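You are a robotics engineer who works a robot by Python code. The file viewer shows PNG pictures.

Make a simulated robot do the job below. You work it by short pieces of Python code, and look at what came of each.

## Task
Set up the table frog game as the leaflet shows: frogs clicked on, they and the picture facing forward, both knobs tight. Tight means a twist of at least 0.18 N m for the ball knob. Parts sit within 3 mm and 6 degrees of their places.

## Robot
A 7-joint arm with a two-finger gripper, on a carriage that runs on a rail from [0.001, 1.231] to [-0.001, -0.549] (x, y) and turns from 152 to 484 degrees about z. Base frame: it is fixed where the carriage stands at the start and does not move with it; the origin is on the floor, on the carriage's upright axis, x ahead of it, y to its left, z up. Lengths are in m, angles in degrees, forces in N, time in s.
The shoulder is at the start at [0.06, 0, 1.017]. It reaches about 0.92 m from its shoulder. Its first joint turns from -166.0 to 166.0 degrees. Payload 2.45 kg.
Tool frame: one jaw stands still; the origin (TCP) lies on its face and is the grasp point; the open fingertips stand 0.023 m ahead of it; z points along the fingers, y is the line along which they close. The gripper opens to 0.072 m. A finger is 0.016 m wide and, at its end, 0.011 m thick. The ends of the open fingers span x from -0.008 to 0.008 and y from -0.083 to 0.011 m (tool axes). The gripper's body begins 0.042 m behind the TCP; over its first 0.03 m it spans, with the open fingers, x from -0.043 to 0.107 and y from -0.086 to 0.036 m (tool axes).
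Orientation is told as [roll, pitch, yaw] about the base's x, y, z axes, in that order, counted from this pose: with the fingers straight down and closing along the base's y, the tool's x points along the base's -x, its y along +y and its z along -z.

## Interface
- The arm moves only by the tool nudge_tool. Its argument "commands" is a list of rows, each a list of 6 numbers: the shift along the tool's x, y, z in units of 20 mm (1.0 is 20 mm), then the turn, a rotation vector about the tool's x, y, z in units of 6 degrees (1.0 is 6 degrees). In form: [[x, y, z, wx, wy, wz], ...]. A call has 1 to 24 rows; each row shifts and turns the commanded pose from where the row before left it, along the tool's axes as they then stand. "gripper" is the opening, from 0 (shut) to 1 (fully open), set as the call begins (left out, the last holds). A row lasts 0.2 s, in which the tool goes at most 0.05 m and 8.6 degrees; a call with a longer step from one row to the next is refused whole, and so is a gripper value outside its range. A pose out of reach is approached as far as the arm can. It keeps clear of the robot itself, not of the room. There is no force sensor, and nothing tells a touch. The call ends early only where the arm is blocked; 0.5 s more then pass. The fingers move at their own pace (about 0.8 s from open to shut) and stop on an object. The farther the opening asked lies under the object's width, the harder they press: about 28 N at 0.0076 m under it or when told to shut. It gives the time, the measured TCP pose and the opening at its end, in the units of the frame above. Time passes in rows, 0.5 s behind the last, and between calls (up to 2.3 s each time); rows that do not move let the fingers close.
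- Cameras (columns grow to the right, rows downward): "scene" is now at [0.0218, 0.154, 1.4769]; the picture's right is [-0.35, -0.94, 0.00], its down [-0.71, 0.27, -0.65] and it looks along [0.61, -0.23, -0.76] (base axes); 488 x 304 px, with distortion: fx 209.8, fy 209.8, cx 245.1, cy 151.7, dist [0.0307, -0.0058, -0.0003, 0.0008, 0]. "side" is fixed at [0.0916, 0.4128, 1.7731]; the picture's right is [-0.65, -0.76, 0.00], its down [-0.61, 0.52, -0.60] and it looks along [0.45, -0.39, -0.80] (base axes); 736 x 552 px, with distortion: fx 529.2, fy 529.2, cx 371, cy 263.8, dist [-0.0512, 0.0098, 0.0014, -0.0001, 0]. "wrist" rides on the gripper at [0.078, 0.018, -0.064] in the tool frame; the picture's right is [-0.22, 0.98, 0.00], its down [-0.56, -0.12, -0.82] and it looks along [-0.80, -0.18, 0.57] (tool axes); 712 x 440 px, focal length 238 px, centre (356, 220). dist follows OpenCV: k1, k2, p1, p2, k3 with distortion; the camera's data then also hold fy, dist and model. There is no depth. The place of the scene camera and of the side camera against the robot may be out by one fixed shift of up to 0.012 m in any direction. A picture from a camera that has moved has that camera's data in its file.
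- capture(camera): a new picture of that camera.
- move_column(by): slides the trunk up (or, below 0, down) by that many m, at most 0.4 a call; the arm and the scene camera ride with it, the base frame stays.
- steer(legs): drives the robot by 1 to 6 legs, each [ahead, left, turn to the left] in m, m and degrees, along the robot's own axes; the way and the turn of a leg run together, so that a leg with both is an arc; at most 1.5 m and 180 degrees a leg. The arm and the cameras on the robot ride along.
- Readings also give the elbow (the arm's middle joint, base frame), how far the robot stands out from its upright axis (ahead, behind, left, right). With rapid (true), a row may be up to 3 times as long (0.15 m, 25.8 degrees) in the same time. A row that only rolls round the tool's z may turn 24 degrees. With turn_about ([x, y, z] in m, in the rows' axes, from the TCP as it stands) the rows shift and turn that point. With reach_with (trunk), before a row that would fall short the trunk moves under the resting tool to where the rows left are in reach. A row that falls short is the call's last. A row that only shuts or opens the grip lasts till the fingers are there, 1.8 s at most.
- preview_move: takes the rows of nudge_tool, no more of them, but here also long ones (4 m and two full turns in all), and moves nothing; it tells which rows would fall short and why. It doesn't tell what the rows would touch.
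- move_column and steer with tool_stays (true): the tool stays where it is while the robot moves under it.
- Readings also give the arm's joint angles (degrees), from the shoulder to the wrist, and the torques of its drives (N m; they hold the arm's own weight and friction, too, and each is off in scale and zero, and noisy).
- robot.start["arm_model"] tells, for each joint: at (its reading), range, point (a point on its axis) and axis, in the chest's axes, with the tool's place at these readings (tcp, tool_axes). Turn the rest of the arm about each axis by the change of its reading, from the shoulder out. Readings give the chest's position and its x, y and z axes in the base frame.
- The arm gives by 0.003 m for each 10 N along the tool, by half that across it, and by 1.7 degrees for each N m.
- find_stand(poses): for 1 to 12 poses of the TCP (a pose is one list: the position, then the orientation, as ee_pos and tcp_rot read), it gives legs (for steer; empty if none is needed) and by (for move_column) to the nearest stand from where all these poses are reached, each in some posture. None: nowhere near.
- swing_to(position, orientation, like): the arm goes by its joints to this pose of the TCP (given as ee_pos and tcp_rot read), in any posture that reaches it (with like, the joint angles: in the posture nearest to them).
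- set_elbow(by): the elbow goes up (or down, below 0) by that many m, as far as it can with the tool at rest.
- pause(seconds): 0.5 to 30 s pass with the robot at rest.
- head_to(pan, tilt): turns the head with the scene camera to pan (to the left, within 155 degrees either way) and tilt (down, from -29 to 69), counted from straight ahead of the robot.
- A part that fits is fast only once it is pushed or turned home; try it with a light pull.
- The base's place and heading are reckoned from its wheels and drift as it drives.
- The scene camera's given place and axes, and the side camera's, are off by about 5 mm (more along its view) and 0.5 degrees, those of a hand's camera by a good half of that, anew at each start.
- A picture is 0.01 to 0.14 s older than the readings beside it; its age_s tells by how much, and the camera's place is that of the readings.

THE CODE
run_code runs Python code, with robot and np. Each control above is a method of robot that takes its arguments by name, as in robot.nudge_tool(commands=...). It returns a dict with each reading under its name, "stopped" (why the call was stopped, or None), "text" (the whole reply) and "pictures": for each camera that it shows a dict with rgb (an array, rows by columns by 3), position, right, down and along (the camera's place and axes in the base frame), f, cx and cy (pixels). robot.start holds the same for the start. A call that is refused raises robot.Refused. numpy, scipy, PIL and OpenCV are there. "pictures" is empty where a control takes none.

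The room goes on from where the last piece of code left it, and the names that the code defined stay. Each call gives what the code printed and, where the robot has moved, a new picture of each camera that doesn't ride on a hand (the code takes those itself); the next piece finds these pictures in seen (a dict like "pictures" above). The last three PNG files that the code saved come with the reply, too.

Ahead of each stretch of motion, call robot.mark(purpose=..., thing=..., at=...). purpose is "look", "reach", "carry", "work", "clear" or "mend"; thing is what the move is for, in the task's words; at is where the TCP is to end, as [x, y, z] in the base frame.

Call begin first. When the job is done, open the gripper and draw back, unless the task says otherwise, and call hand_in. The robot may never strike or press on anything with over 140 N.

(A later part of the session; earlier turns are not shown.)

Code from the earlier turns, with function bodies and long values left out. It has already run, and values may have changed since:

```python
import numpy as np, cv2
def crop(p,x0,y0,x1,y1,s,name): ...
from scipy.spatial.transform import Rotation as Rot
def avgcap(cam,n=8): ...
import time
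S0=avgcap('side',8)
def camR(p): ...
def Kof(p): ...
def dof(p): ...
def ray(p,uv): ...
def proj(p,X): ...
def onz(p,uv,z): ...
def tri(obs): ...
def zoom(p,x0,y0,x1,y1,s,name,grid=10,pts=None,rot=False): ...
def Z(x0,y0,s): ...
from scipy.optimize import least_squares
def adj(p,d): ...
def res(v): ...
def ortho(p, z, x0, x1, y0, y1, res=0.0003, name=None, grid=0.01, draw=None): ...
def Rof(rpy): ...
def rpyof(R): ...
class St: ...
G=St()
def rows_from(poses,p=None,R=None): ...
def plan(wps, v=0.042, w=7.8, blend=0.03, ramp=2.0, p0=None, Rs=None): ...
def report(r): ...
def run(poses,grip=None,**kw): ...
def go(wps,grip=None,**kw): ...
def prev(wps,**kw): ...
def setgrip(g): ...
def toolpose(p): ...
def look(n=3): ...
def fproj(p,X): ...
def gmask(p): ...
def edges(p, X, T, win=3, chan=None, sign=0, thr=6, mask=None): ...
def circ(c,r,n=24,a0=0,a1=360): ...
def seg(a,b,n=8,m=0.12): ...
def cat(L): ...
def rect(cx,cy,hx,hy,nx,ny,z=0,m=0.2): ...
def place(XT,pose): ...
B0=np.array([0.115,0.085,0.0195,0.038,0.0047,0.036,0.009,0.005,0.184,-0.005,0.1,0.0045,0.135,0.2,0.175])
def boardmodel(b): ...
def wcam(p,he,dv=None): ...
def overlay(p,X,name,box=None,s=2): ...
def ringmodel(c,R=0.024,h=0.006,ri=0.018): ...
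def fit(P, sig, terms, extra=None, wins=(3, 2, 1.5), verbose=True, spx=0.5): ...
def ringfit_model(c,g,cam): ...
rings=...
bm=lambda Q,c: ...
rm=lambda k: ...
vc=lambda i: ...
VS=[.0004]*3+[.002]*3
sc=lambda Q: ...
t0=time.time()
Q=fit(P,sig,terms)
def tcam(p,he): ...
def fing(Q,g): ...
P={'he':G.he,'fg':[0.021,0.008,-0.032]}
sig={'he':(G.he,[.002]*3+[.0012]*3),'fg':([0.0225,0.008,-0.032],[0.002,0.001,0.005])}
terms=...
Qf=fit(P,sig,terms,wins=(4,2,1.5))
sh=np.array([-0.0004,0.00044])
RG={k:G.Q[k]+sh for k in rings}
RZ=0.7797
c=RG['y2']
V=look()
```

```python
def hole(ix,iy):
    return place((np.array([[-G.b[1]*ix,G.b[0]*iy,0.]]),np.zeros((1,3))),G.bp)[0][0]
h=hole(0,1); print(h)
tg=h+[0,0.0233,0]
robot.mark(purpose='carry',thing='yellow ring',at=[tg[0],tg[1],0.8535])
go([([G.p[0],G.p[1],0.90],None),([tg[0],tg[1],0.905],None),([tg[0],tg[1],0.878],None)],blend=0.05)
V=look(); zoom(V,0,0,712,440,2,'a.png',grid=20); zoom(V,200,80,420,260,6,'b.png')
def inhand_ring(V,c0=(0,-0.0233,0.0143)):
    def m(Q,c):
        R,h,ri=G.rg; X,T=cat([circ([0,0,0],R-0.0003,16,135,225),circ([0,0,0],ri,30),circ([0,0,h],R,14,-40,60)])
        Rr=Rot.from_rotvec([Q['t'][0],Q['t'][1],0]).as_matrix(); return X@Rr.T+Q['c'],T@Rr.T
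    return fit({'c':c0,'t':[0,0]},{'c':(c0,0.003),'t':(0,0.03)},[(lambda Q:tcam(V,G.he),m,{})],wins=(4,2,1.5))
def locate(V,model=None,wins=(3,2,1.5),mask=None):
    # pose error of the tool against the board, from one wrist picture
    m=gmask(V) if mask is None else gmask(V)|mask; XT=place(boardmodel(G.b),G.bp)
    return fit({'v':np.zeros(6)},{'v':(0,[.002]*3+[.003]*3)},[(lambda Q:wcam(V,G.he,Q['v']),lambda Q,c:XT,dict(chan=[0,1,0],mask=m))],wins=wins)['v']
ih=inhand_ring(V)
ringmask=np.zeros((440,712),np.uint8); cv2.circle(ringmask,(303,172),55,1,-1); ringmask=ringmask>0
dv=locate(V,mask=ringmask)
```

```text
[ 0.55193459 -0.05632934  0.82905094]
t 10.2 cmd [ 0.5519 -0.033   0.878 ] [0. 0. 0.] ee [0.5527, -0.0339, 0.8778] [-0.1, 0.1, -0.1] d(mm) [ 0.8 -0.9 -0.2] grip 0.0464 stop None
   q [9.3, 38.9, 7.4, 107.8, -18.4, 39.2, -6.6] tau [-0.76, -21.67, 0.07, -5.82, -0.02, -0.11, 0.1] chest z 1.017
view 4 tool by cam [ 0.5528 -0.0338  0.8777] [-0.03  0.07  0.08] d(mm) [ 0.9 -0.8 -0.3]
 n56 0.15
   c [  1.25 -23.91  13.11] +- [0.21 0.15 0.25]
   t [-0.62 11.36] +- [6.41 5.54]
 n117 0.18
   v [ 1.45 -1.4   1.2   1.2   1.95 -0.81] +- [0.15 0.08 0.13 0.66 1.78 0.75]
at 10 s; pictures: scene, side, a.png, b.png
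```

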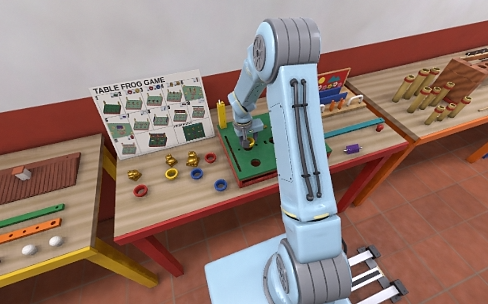

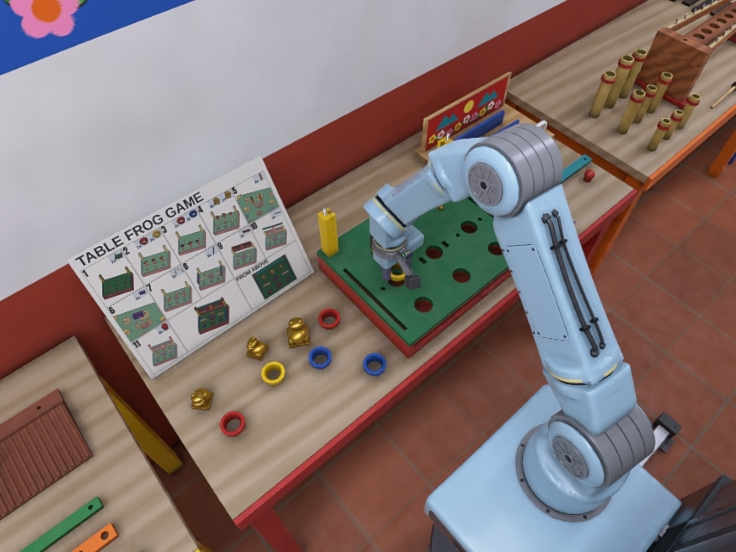

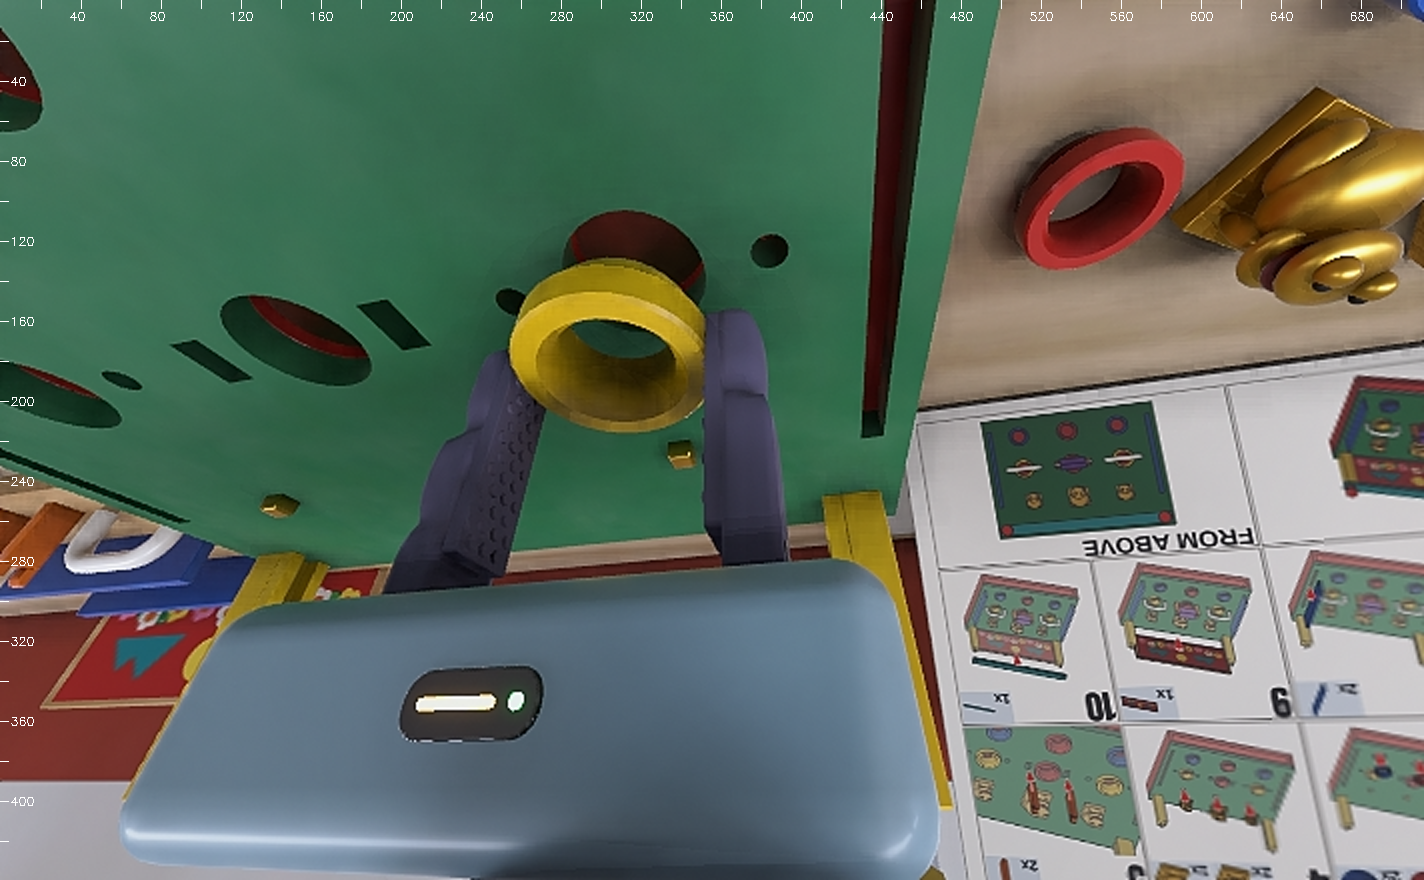

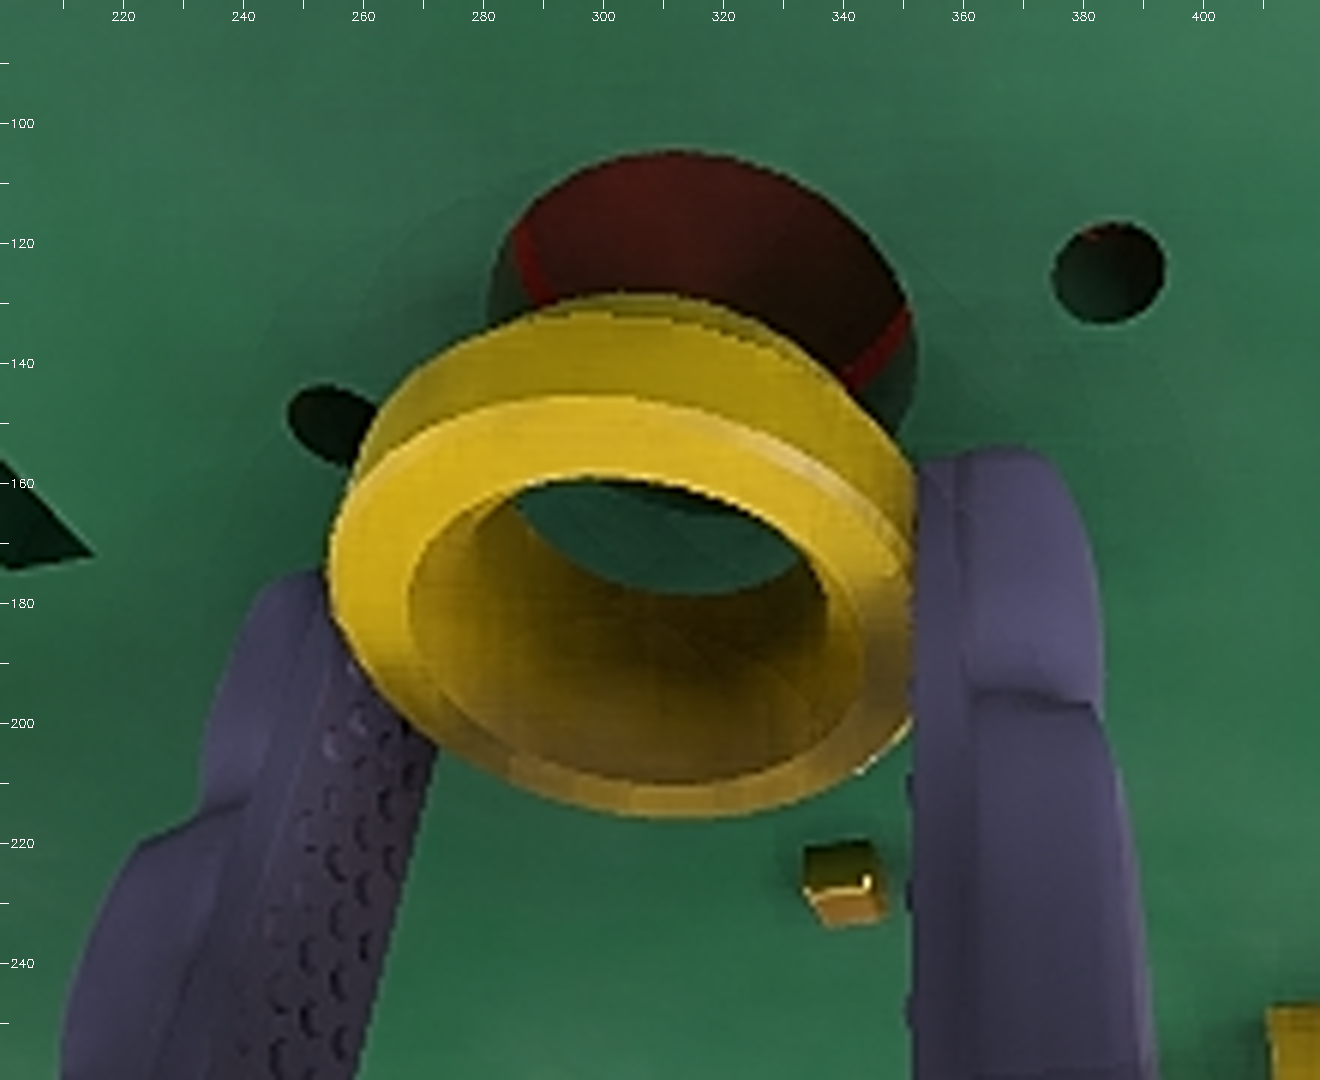

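```python
def setprior(p):
    if 'cmd0' not in p: p['cmd0']=p['cmd']
    t,R=toolpose(p); 
    pos=(t*0.4+p['ee'][0]*0.4+p['cmd0'][0]*0.2)
    w=Rot.from_matrix(R@p['cmd0'][1].T).as_rotvec()*0.3+Rot.from_matrix(p['ee'][1]@p['cmd0'][1].T).as_rotvec()*0.3
    p['cmd']=(pos,Rot.from_rotvec(w).as_matrix()@p['cmd0'][1])
for p in G.views: setprior(p)
P={'he':G.he,'b':G.b,'bp':G.bp,'ds':G.Q['ds'],'rz':[RZ],'rg':G.rg,**RG,'c':[0.0005,-0.024,0.0138]}
sig={'he':(G.he,[.0002,.0002,.0002]+[.002]*3),'b':(B0,0.002),'bp':(G.bp,0.02),'ds':(0,[.009]*3+[.009]*3),'rz':(0.78,0.01),'rg':([0.024,0.01,0.018],0.003),'c':([0,-0.024,0.014],0.003)}
for k in rings: sig[k]=(RG[k],0.01)
terms=[]
for i,rs in [(0,['b1','b2','r1']),(1,['b1','b2','r1','y1','y2']),(2,['b1','y2','r2','b2']),(3,['b1','r2']),(4,['r1'])]:
    P['v%d'%i]=np.zeros(6); sig['v%d'%i]=(0,[.00035]*3+[.0015]*3); m=gmask(G.views[i])|(ringmask if i>2 else False)
    if i in(0,1,4): terms.append((vc(i),bm,dict(chan=[0,1,0],mask=m,name='board%d'%i)))
    for k in rs: terms.append((vc(i),rm(k),dict(mask=m,name=k+str(i),w=1 if i>1 else 0.4)))
terms.append((sc,bm,dict(chan=[0,1,0],name='side')))
for k in rings: terms.append((sc,rm(k),dict(name=k+'s',w=0.3)))
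def mh(Q,c):
    R,h,ri=Q['rg']; X,T=cat([circ([0,0,0],R-0.0003,16,135,225),circ([0,0,0],ri,30),circ([0,0,h],R,14,-40,60)]); return X+Q['c'],T
terms.append((lambda Q:tcam(G.views[4],Q['he']),mh,dict(name='hand')))
def extra(Q):
    t,R=vc(3)(Q)['tool']; w=t+R@Q['c']; return [(w[0]-Q['y2'][0])/0.0003,(w[2]-Q['rz'][0])/0.0003]
Q=fit(P,sig,terms,extra=extra,wins=(3,1.5))
t,R=vc(4)(Q)['tool']; G.Q=Q
print('ring top centre',t+R@Q['c'],'hole',place((np.array([[0,Q['b'][0],0.]]),np.zeros((1,3))),Q['bp'])[0])
c=tcam(G.views[4],Q['he'])
X=np.vstack([mh(Q,c)[0],circ(Q['c']+[0,0,0.022],0.019,24,-60,60)[0]]); print(overlay(c,X,'a.png','auto'))
```

```text
board0 n201 0.08 | b10 n46 0.19 | b20 n50 0.17 | r10 n41 0.25 | board1 n169 0.08 | b11 n53 0.13 | b21 n50 0.18 | r11 n43 0.15 | y11 n50 0.12 | y21 n53 0.11 | b12 n57 0.09 | y22 n57 0.20 | r22 n58 0.20 | b22 n40 0.11 | b13 n47 0.09 | r23 n58 0.15 | board4 n118 0.11 | r14 n56 0.14 | side n263 0.13 | y2s n57 0.19 | y1s n53 0.22 | r2s n52 0.19 | r1s n45 0.19 | b1s n51 0.15 | b2s n50 0.19 | hand n57 0.19
   he [ 0.14  0.36  0.   -0.71 -5.03  1.54] +- [0.2  0.2  0.2  0.72 0.95 1.01]
   b [115.12  84.85  19.76  38.06   4.87  35.99   9.35   5.34 184.21  -4.98 100.46   4.48 135.02 200.   175.  ] +- [0.14 0.12 0.04 0.12 0.07 0.12 0.12 0.11 0.2  0.24 0.26 0.06 0.19 2.   2.  ]
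   bp [ 551.44 -170.92  828.4    -1.63] +- [0.43 0.36 0.36 1.02]
   ds [-6.99  1.09 -0.66  2.46  0.7  -1.42] +- [3.01 2.12 2.26 2.01 2.91 1.35]
   rz [779.72] +- [0.34]
   rg [23.5  10.42 17.82] +- [0.06 0.09 0.04]
   c [  0.74 -24.15  13.7 ] +- [0.28 0.25 0.29]
   y2 [458.51 246.01] +- [0.33 0.33]
   y1 [568.74 265.27] +- [0.56 0.53]
   r2 [531.85 385.66] +- [0.47 0.45]
   r1 [595.91  98.41] +- [0.43 0.4 ]
   b1 [449.02  94.86] +- [0.34 0.36]
   b2 [534.45 170.75] +- [0.42 0.37]
   v0 [ 0.03  0.08 -0.04  0.52  0.3   0.39] +- [0.31 0.31 0.3  0.88 1.06 0.92]
   v1 [-0.08  0.33  0.06 -0.4   0.28  0.24] +- [0.22 0.24 0.22 0.8  1.07 0.86]
   v2 [-0.15 -0.07 -0.19 -0.16 -0.19 -0.17] +- [0.24 0.26 0.22 0.93 1.22 1.04]
   v3 [-0.03 -0.13 -0.5   0.24 -0.52 -0.42] +- [0.24 0.27 0.21 0.87 1.29 1.08]
   v4 [ 0.25 -0.21  0.67  0.48  0.19 -0.19] +- [0.25 0.24 0.22 0.81 1.18 0.93]
ring top centre [ 0.55209448 -0.05806054  0.86477901] hole [[ 0.55163246 -0.05580442  0.82840454]]
(248, 110, 10)
at 10 s; pictures: a.png
```

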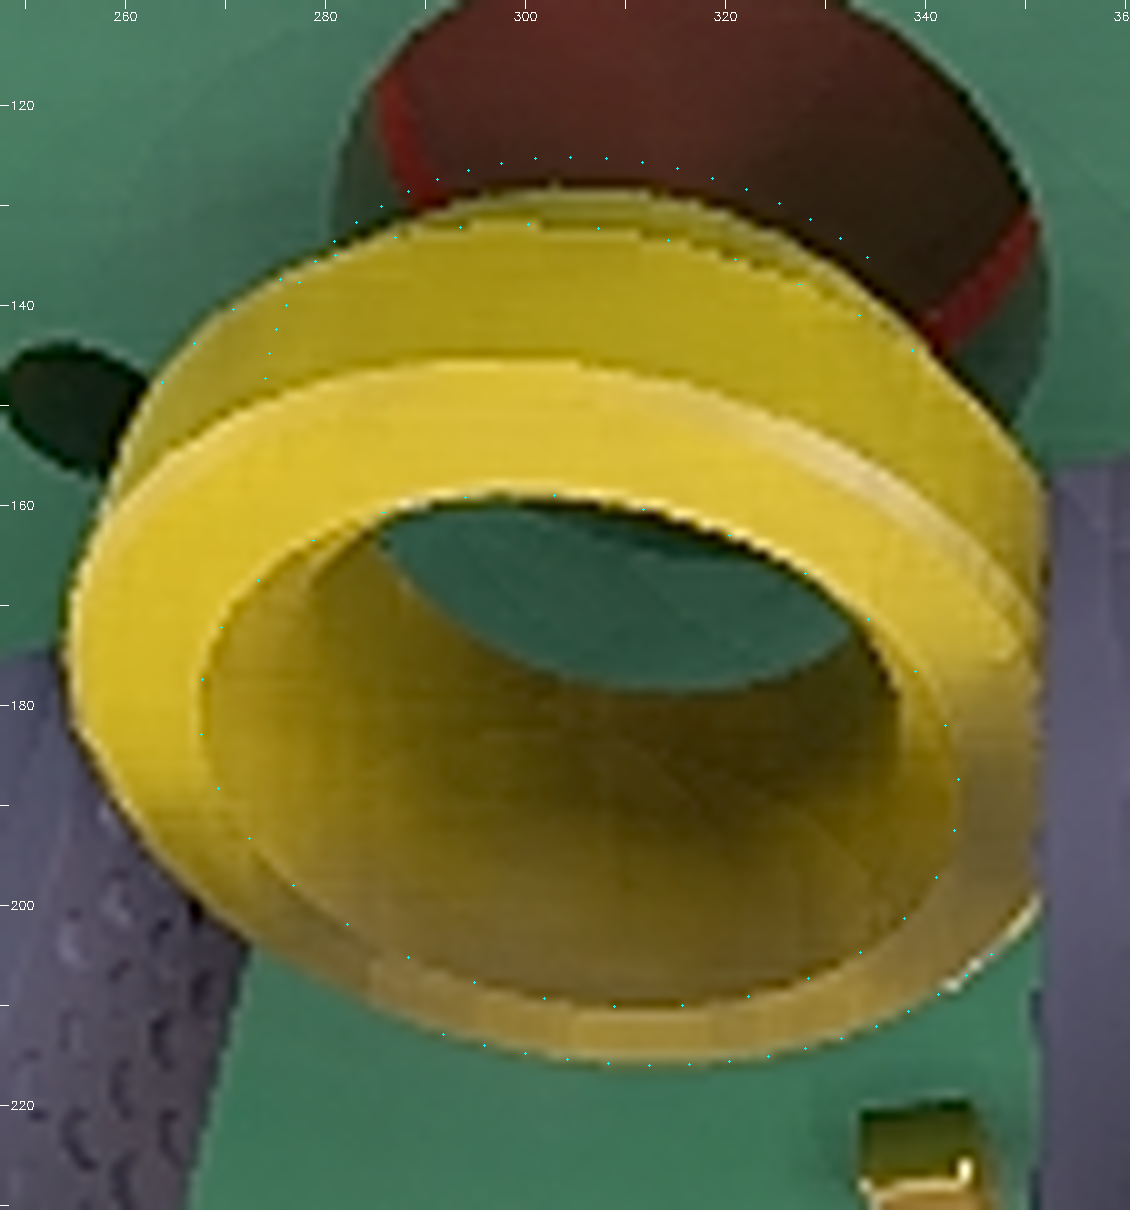

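```python
G.he=Q['he'].copy(); G.b=Q['b'].copy(); G.bp=Q['bp'].copy(); G.rg=Q['rg'].copy(); RG={k:Q[k].copy() for k in rings}; RZ=Q['rz'][0]
_look=look
def look(n=3):
    p=_look(n); setprior(p); return p
def truepose(V,mask=None,wins=(3,2,1.5)):
    dv=locate(V,mask=mask,wins=wins); t,R=wcam(V,G.he,dv)['tool']; print('true tool',t.round(4),rpyof(R).round(2),'err vs cmd mm',((t-G.p)*1e3).round(2)); return t,R
cr=Q['c'].copy()
go([(G.p+[-0.0003,0.0018,-0.012],None)],v=0.01,ramp=1)
V=look(); t,R=truepose(V,ringmask); print('ring-hole',((t+R@cr-hole(0,1))*1e3).round(2))
zoom(V,200,80,420,260,6,'b.png')
```

```text
t 11.1 cmd [ 0.5516 -0.0312  0.866 ] [0. 0. 0.] ee [0.554, -0.0324, 0.866] [-0.1, 0.1, -0.1] d(mm) [ 2.4 -1.2  0. ] grip 0.0464 stop None
   q [8.9, 40.2, 7.1, 108.1, -18.2, 37.3, -5.8] tau [-0.78, -21.87, -0.04, -5.27, 0.02, -0.07, 0.1] chest z 1.017
view 5 tool by cam [ 0.5539 -0.0309  0.8669] [-0.1  -0.02  0.19] d(mm) [2.2 0.4 0.9]
 n99 0.11
   v [-0.58 -0.69 -0.37  0.52  0.33 -0.66] +- [0.14 0.07 0.11 0.62 1.73 0.75]
true tool [ 0.5529 -0.0322  0.866 ] [-0.03  0.04 -0.01] err vs cmd mm [ 1.26 -1.01 -0.03]
ring-hole [ 0.51 -0.59 23.88]
at 11 s; pictures: scene, side, b.png
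```

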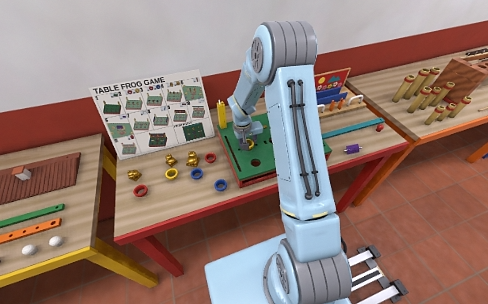

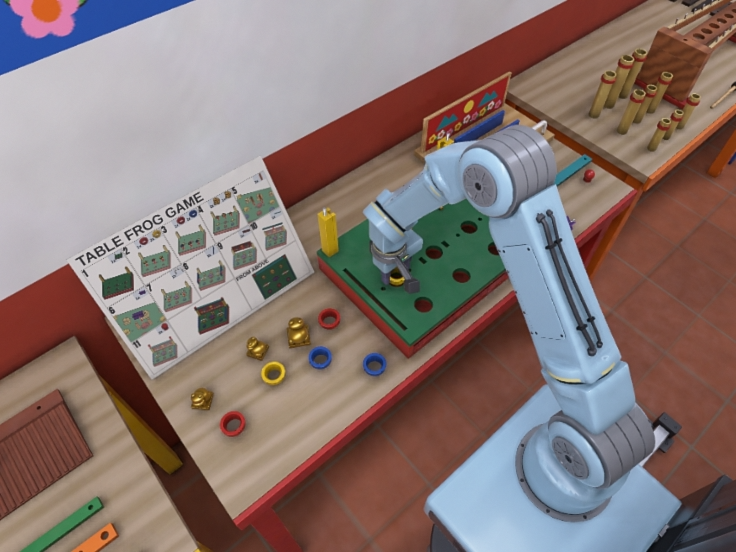

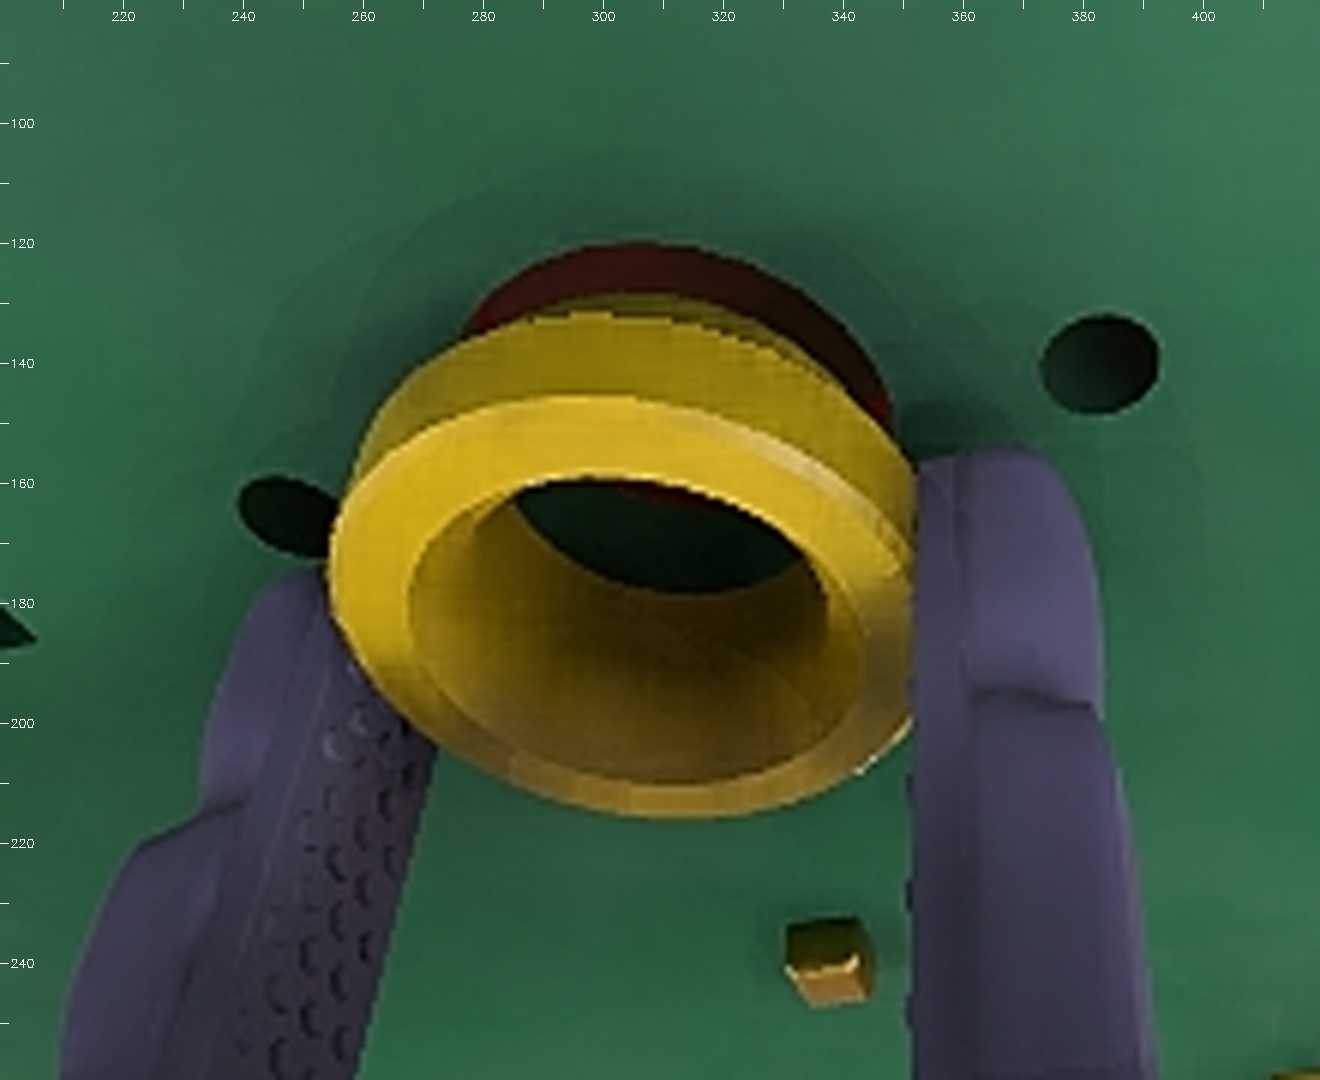

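```python
robot.mark(purpose='work',thing='yellow ring',at=list(G.p+[0,0,-0.0145]))
go([(G.p+[-0.0005,0.0006,-0.003],None),(G.p+[-0.0005,0.0006,-0.0145],None)],v=0.005,ramp=0,blend=0.001)
V=look(); t,R=truepose(V,ringmask); ih=inhand_ring(V,cr); print('ring-hole',((t+R@cr-hole(0,1))*1e3).round(2))
zoom(V,200,80,420,260,6,'b.png')
```

```text
t 11.9 cmd [ 0.5511 -0.0306  0.8515] [0. 0. 0.] ee [0.5537, -0.0312, 0.8535] [-0.1, 0.0, -0.1] d(mm) [ 2.6 -0.6  2. ] grip 0.0464 stop None
   q [8.5, 41.6, 6.8, 108.3, -17.9, 35.3, -4.8] tau [-0.2, -18.63, -0.6, -3.99, -0.14, 0.08, 0.06] chest z 1.0171
view 6 tool by cam [ 0.551  -0.0301  0.8536] [-0.15 -0.02  0.09] d(mm) [-0.2  0.5  2.1]
 n95 0.08
   v [ 0.13 -0.32  0.05  1.01  0.88 -0.21] +- [0.08 0.07 0.1  0.59 1.54 0.56]
true tool [ 0.5522 -0.031   0.8532] [-0.02  0.04 -0.02] err vs cmd mm [ 1.08 -0.36  1.68]
 n58 0.09
   c [  1.14 -23.9   13.19] +- [0.2  0.14 0.24]
   t [-0.8  11.55] +- [6.17 5.49]
ring-hole [-0.17  0.66 11.08]
at 12 s; pictures: scene, side, b.png
```

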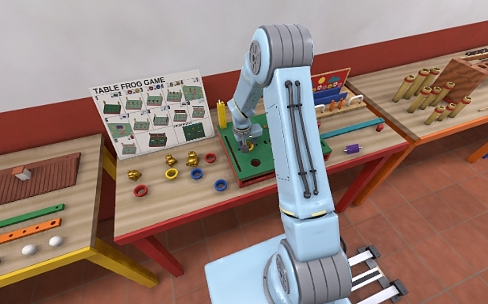

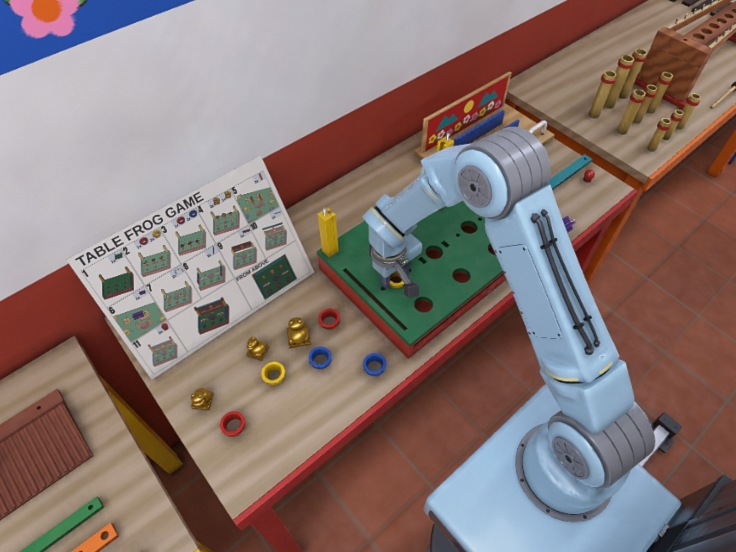

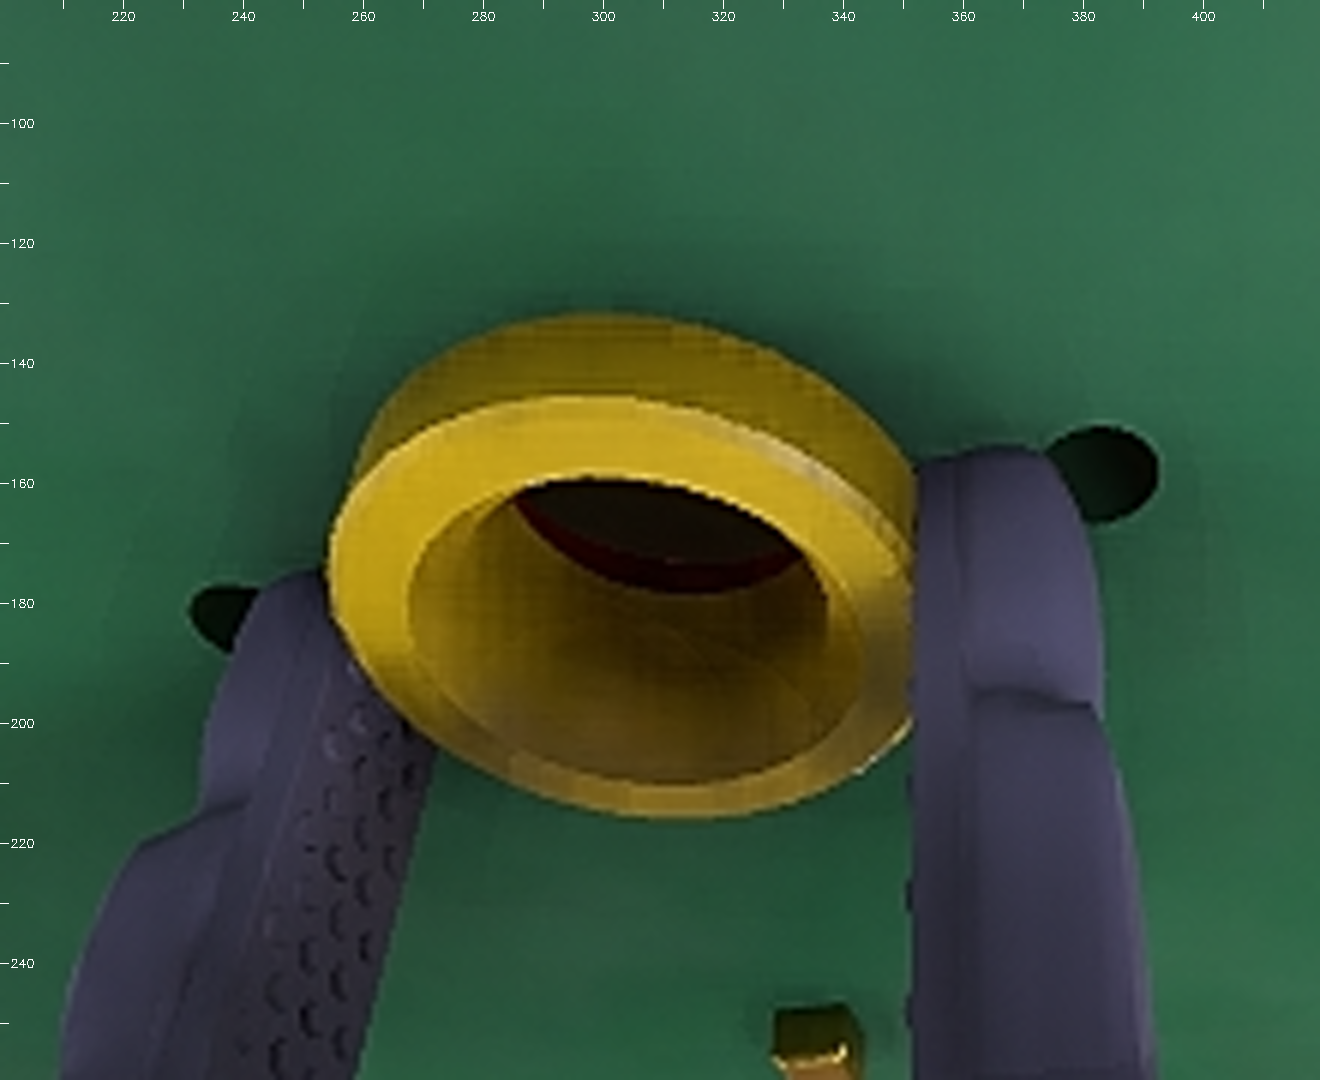

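```python
def release(g,back=0.002,lift=0.0):
    # open, easing the fixed jaw off the part
    q=G.p+G.R@np.array([0,back,-lift]); return run([(G.p+G.R@np.array([0,0,-lift]),G.R.copy()),(q,G.R.copy())],g)
def ring_pick(k,name,gap=0.0022,zc=0.895,g=0.059):
    c=RG[k]; tg=np.array([c[0],c[1]+0.024+gap,0.7945])
    robot.mark(purpose='reach',thing=name,at=list(tg))
    go([([G.p[0],G.p[1],zc],None),([tg[0],tg[1],zc-0.01],[0,0,0]),(tg,[0,0,0])],blend=0.04,grip=g)
    setgrip(0)
def ring_carry(h,name,zc=0.91):
    tg=h+[0,0.0238,0.0385]
    robot.mark(purpose='carry',thing=name,at=list(tg))
    go([([G.p[0],G.p[1],zc],None),([tg[0],tg[1],zc],None),(tg,None)],blend=0.045)
    V=look(); t,R=truepose(V,ringmask|ringsmask(V)); ih=inhand_ring(V); c=ih['c']+[-0.0003,0,0.0003]
    e=t+R@c-h; print('ring-hole',(e*1e3).round(2)); zoom(V,150,60,470,280,4,'b.png'); return e
G.placed=[hole(0,1)]
def ringsmask(V):
    m=np.zeros((440,712),np.uint8); c=wcam(V,G.he)
    for h in G.placed:
        X=np.vstack([circ(h,0.026)[0],circ(h+[0,0,0.012],0.026)[0]])
        if (((X-c['position'])@c['along'])>0.01).all(): cv2.fillConvexPoly(m,cv2.convexHull(np.int32(fproj(c,X))),1)
    return m>0
robot.mark(purpose='clear',thing='yellow ring',at=list(G.p+[0,0.002,0.002]))
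release(0.059,lift=0.002)
ring_pick('r2','red ring')
V=look(); zoom(V,0,0,712,440,2,'a.png',grid=20); ih=inhand_ring(V)
```

```text
t 12.8 cmd [ 0.5511 -0.0286  0.8535] [0. 0. 0.] ee [0.5522, -0.0293, 0.8544] [-0.1, 0.1, -0.1] d(mm) [ 1.1 -0.7  0.9] grip 0.0591 stop None
   q [8.3, 41.5, 6.7, 108.5, -17.9, 35.3, -4.6] tau [-0.3, -21.69, 0.01, -5.1, -0.03, -0.02, 0.05] chest z 1.017
t 16.5 cmd [0.5318 0.4119 0.7945] [0. 0. 0.] ee [0.5318, 0.4106, 0.7952] [-0.1, 0.1, -0.1] d(mm) [-0.  -1.3  0.7] grip 0.0591 stop None
   q [-38.4, 60.9, 4.8, 75.1, -19.6, 51.5, 31.5] tau [-0.35, -28.25, -0.26, -6.39, -0.04, -0.02, 0.08] chest z 1.0179
t 17.5 cmd [0.5318 0.4119 0.7945] [0. 0. 0.] ee [0.532, 0.4104, 0.7953] [-0.1, 0.1, -0.1] d(mm) [ 0.2 -1.5  0.8] grip 0.0452 stop None
   q [-38.4, 60.9, 4.8, 75.1, -19.6, 51.5, 31.5] tau [-0.52, -28.08, -0.02, -6.65, -0.09, 0.05, 0.11] chest z 1.0179
view 7 tool by cam [0.5325 0.4104 0.7944] [-0.11 -0.01  0.12] d(mm) [ 0.7 -1.4 -0.1]
 n56 0.15
   c [  0.58 -23.71  14.45] +- [0.21 0.15 0.26]
   t [ 3.22 10.04] +- [7.07 5.59]
at 18 s; pictures: scene, side, a.png
```

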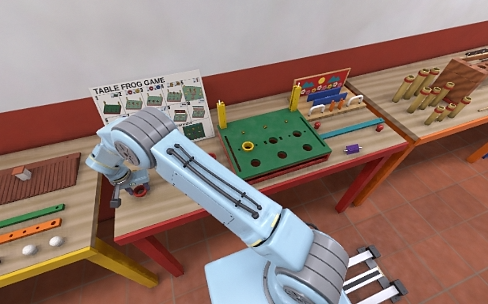

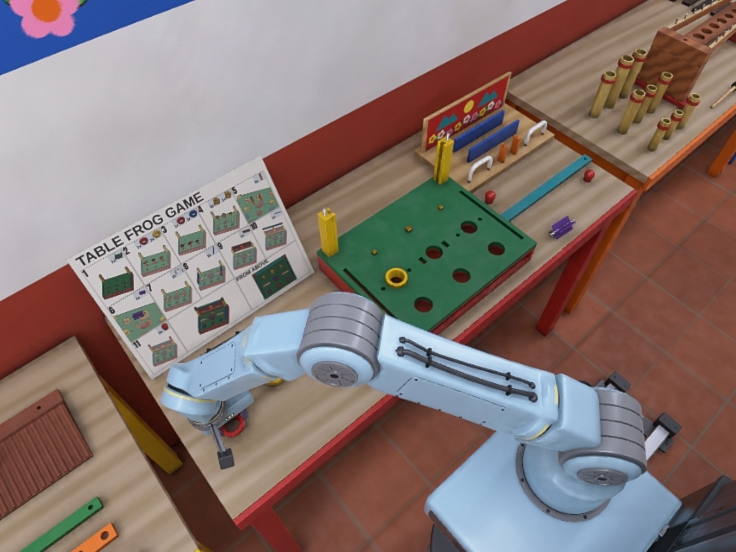

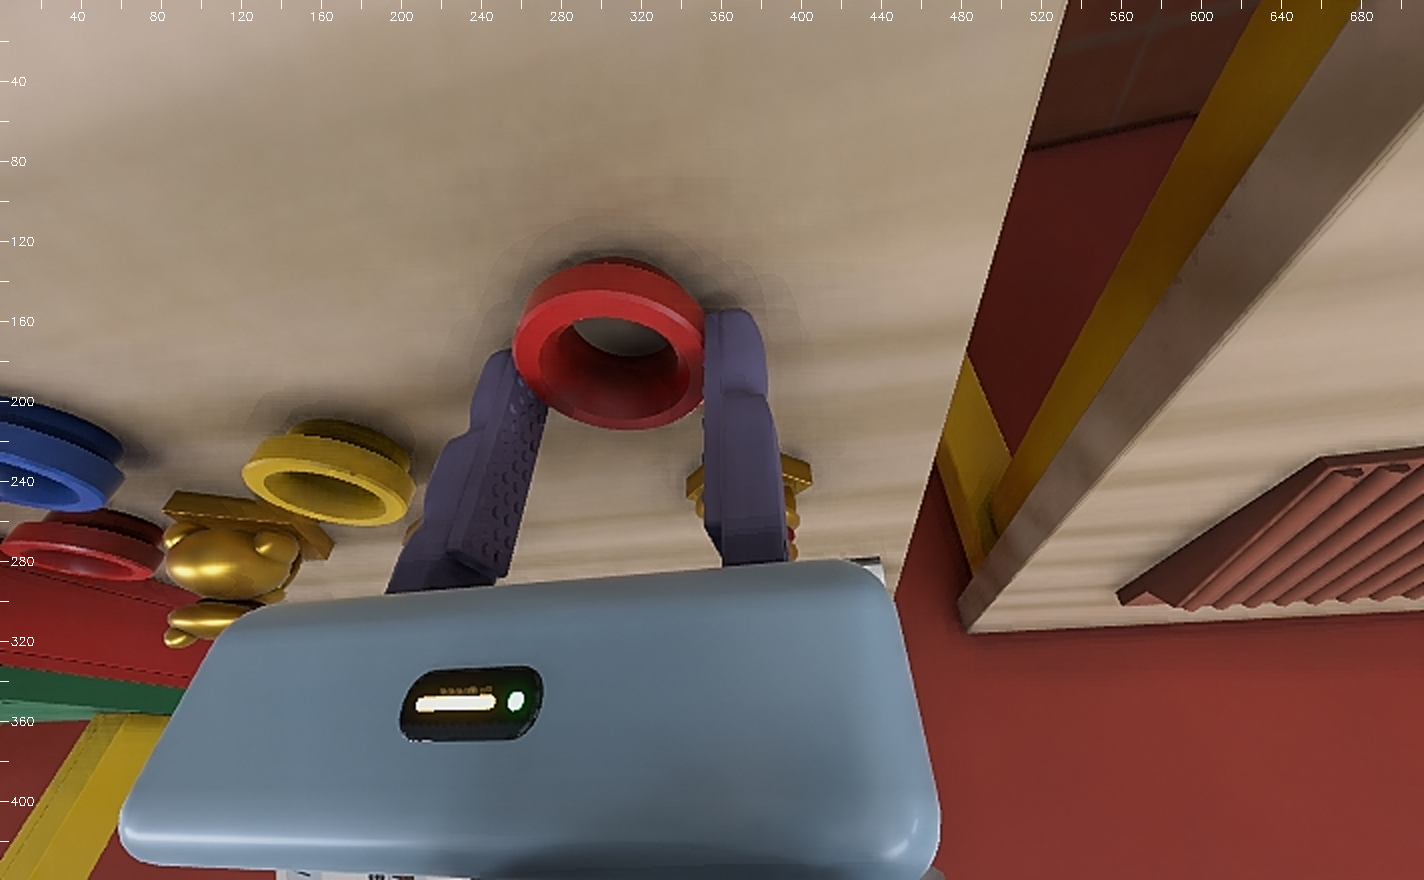

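```python
e=ring_carry(hole(0,0)+[0,0,0],'red ring')
```

```text
t 21.9 cmd [ 0.5514 -0.1471  0.8669] [0. 0. 0.] ee [0.5517, -0.1482, 0.8667] [-0.1, 0.1, -0.1] d(mm) [ 0.3 -1.1 -0.2] grip 0.0452 stop None
   q [21.5, 41.9, 6.6, 103.8, -18.2, 40.3, -20.6] tau [-1.1, -23.59, -0.35, -5.55, -0.07, -0.13, 0.15] chest z 1.0165
view 8 tool by cam [ 0.5502 -0.1494  0.868 ] [0.03 0.07 0.2 ] d(mm) [-1.3 -2.3  1.1]
 n88 0.13
   v [ 0.43 -0.4  -0.73 -0.37  0.51 -0.4 ] +- [0.08 0.09 0.06 0.45 1.52 0.59]
true tool [ 0.5515 -0.1489  0.8665] [-0.04  0.08  0.01] err vs cmd mm [ 0.03 -1.74 -0.38]
 n54 0.13
   c [  0.8  -23.58  14.16] +- [0.22 0.16 0.27]
   t [ 4.25 15.66] +- [7.09 5.76]
ring-hole [-0.48 -1.53 23.68]
at 22 s; pictures: scene, side, b.png
```

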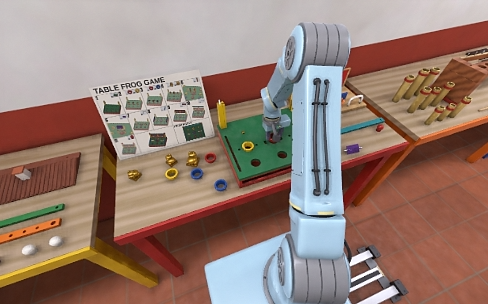

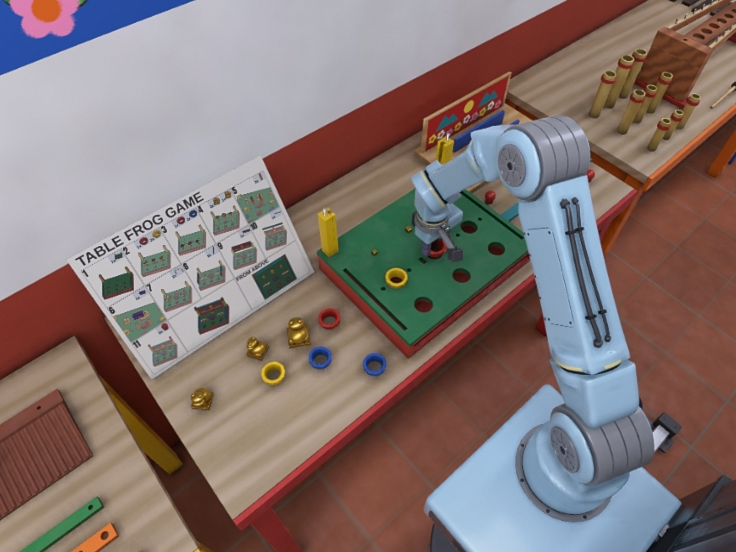

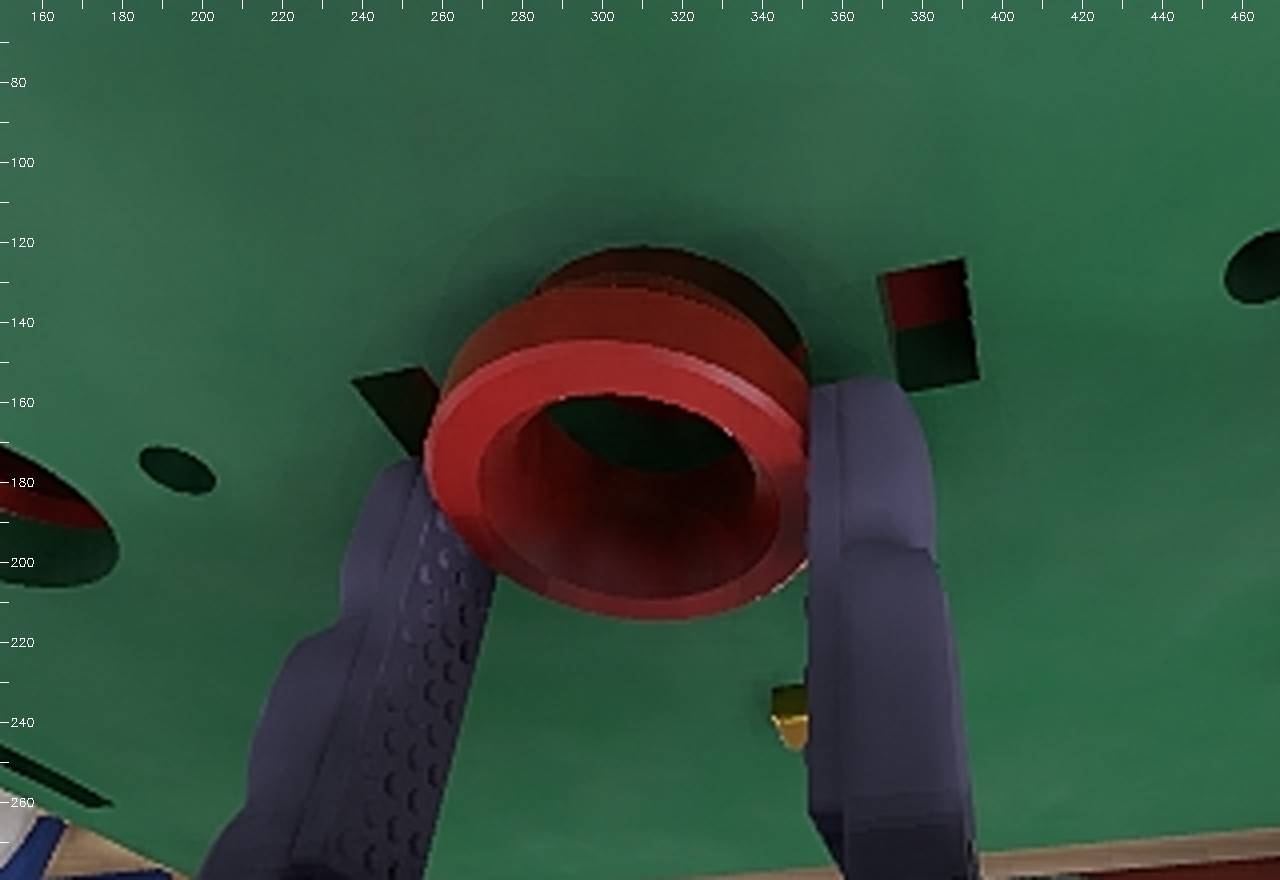

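```python
def ring_insert(e,h,name):
    d=np.array([-e[0],-e[1],0]); dz=e[2]-0.0108+0.0014
    robot.mark(purpose='work',thing=name,at=list(G.p+d-[0,0,dz]))
    p0=G.p.copy()
    run([(p0+d+[0,0,-z],G.R.copy()) for z in(0.0005,0.003,0.008,dz-0.002,dz)])
    V=look(); t,R=truepose(V,ringmask|ringsmask(V)); ih=inhand_ring(V); c=ih['c']+[-0.0003,0,0.0003]
    e=t+R@c-h; print('ring-hole',(e*1e3).round(2)); zoom(V,150,60,470,280,4,'b.png'); return e
e=ring_insert(e,hole(0,0),'red ring')
```

```text
t 23.2 cmd [ 0.5519 -0.1456  0.8526] [0. 0. 0.] ee [0.5519, -0.1465, 0.8534] [-0.1, 0.1, -0.1] d(mm) [-0.  -0.9  0.8] grip 0.0452 stop None
   q [21.1, 43.4, 6.3, 103.9, -17.9, 38.4, -19.6] tau [-0.64, -22.73, -0.23, -4.93, -0.07, -0.01, 0.08] chest z 1.0165
view 9 tool by cam [ 0.5509 -0.1472  0.8537] [-0.17  0.06  0.07] d(mm) [-1.1 -1.6  1. ]
 n84 0.10
   v [ 0.62 -0.63 -0.24  0.65 -0.18 -0.75] +- [0.06 0.09 0.05 0.42 1.38 0.6 ]
true tool [ 0.5521 -0.1472  0.8531] [-0.04  0.04 -0.05] err vs cmd mm [ 0.18 -1.63  0.49]
 n58 0.11
   c [  0.6  -23.68  14.35] +- [0.2  0.14 0.25]
   t [0.89 9.34] +- [6.76 5.48]
ring-hole [ 0.34  0.   10.08]
at 23 s; pictures: scene, side, b.png
```

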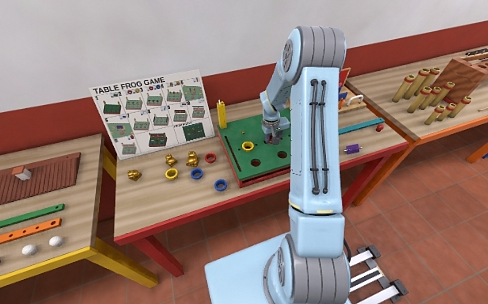

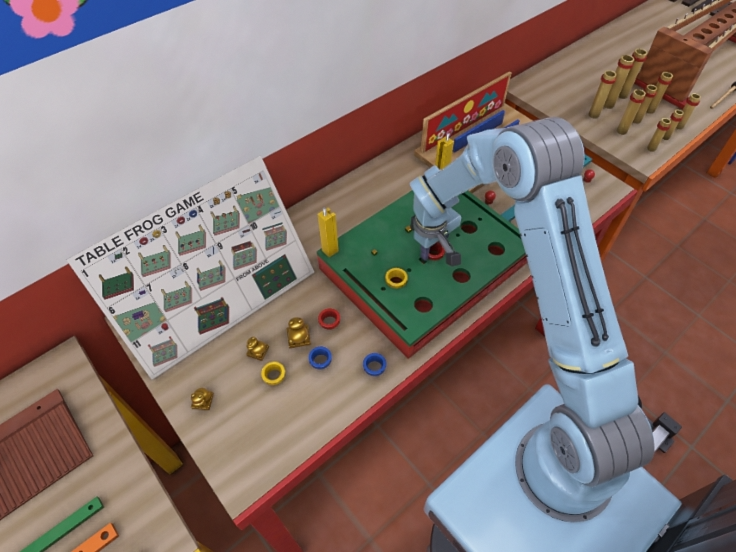

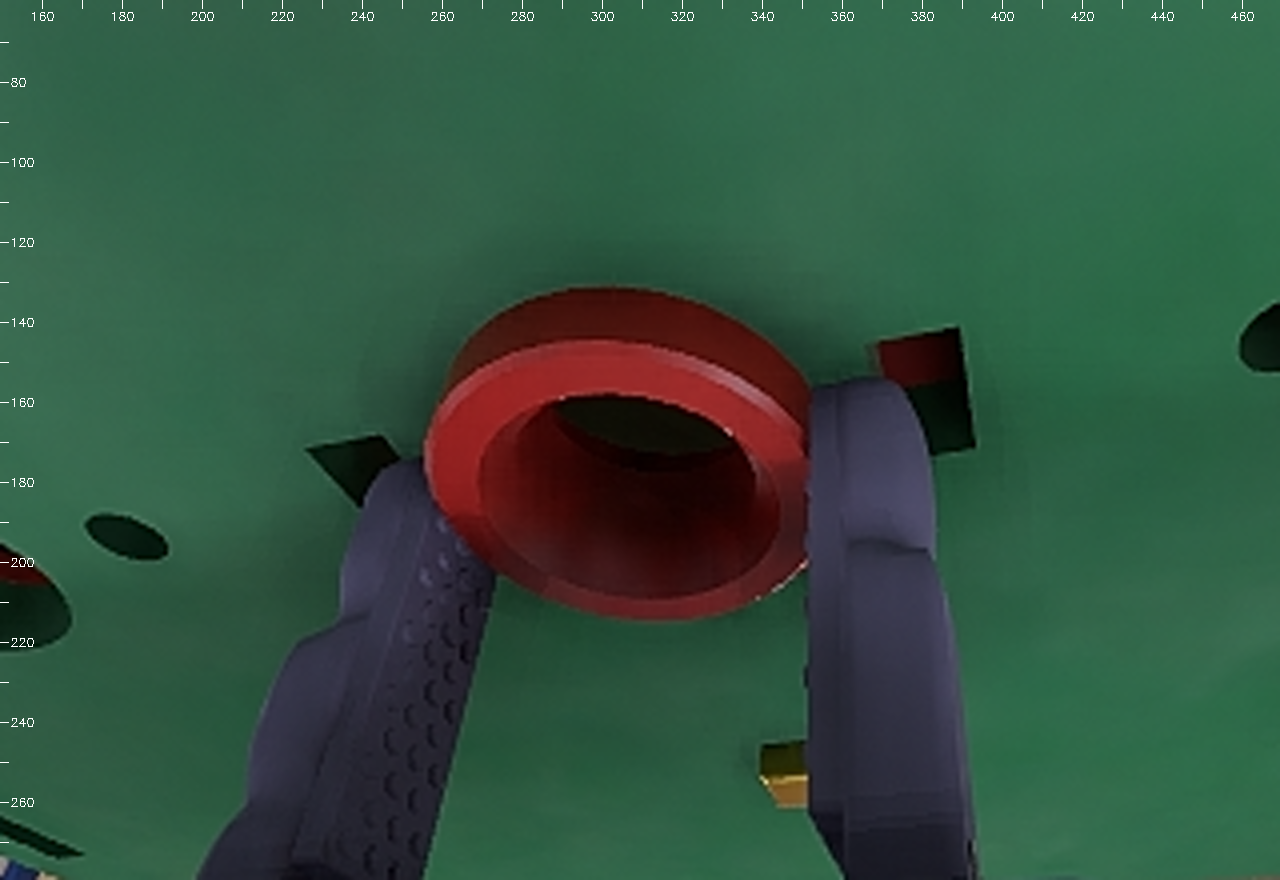

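```python
G.p+=[0.0002,-0.0014,0]; G.placed.append(hole(0,0))
def ring_next(prevname,k,name,h):
    robot.mark(purpose='clear',thing=prevname,at=list(G.p+[0,0.002,0.002]))
    release(0.059,lift=0.002)
    ring_pick(k,name)
    V=look(); zoom(V,0,0,712,440,2,'a.png',grid=20)
    assert 0.043<G.r['grip_width']<0.049
    return ring_carry(h,name)
e=ring_next('red ring','y1','yellow ring',hole(0,-1))
```

```text
t 23.8 cmd [ 0.5521 -0.145   0.8546] [0. 0. 0.] ee [0.5532, -0.1443, 0.8538] [-0.1, 0.1, -0.1] d(mm) [ 1.1  0.7 -0.8] grip 0.0591 stop None
   q [20.8, 43.2, 6.3, 103.9, -17.9, 38.6, -19.4] tau [-0.63, -22.47, -0.2, -5.54, -0.08, -0.09, 0.12] chest z 1.0165
t 27.5 cmd [0.5687 0.2915 0.7945] [0. 0. 0.] ee [0.5697, 0.292, 0.7945] [-0.1, 0.1, -0.2] d(mm) [1.  0.5 0. ] grip 0.0591 stop None
   q [-27.1, 56.5, 4.4, 86.1, -17.3, 43.7, 23.0] tau [-0.22, -26.67, -0.13, -5.73, -0.06, -0.04, 0.12] chest z 1.0167
t 28.7 cmd [0.5687 0.2915 0.7945] [0. 0. 0.] ee [0.5699, 0.2924, 0.7947] [-0.1, 0.1, -0.2] d(mm) [1.2 0.9 0.2] grip 0.0459 stop None
   q [-27.2, 56.5, 4.4, 86.0, -17.4, 43.8, 23.0] tau [-0.69, -26.61, -0.56, -5.95, -0.08, 0.05, 0.13] chest z 1.0167
view 10 tool by cam [0.5693 0.2924 0.7943] [-0.19  0.1   0.  ] d(mm) [ 0.5  0.9 -0.2]
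t 33.0 cmd [ 0.5513 -0.2622  0.8669] [0. 0. 0.] ee [0.5532, -0.2623, 0.8677] [-0.1, 0.1, -0.2] d(mm) [ 1.9 -0.1  0.8] grip 0.0459 stop None
   q [31.6, 46.3, 5.3, 93.5, -18.2, 47.0, -35.6] tau [-0.86, -24.15, -0.26, -6.89, -0.06, -0.01, 0.11] chest z 1.0167
view 11 tool by cam [ 0.5517 -0.2617  0.8678] [-0.13 -0.01  0.16] d(mm) [0.4 0.5 0.8]
 n39 0.10
   v [-0.21 -1.31 -0.65 -0.83  1.53 -1.12] +- [0.15 0.12 0.08 1.08 1.78 1.36]
true tool [ 0.552  -0.2634  0.8669] [-0.12  0.11 -0.08] err vs cmd mm [ 0.73 -1.13  0.01]
 n58 0.14
   c [  1.53 -23.78  14.3 ] +- [0.2  0.16 0.26]
   t [-2.24 11.42] +- [6.35 5.85]
ring-hole [-0.56 -1.14 23.96]
at 33 s; pictures: scene, side, a.png, b.png
```

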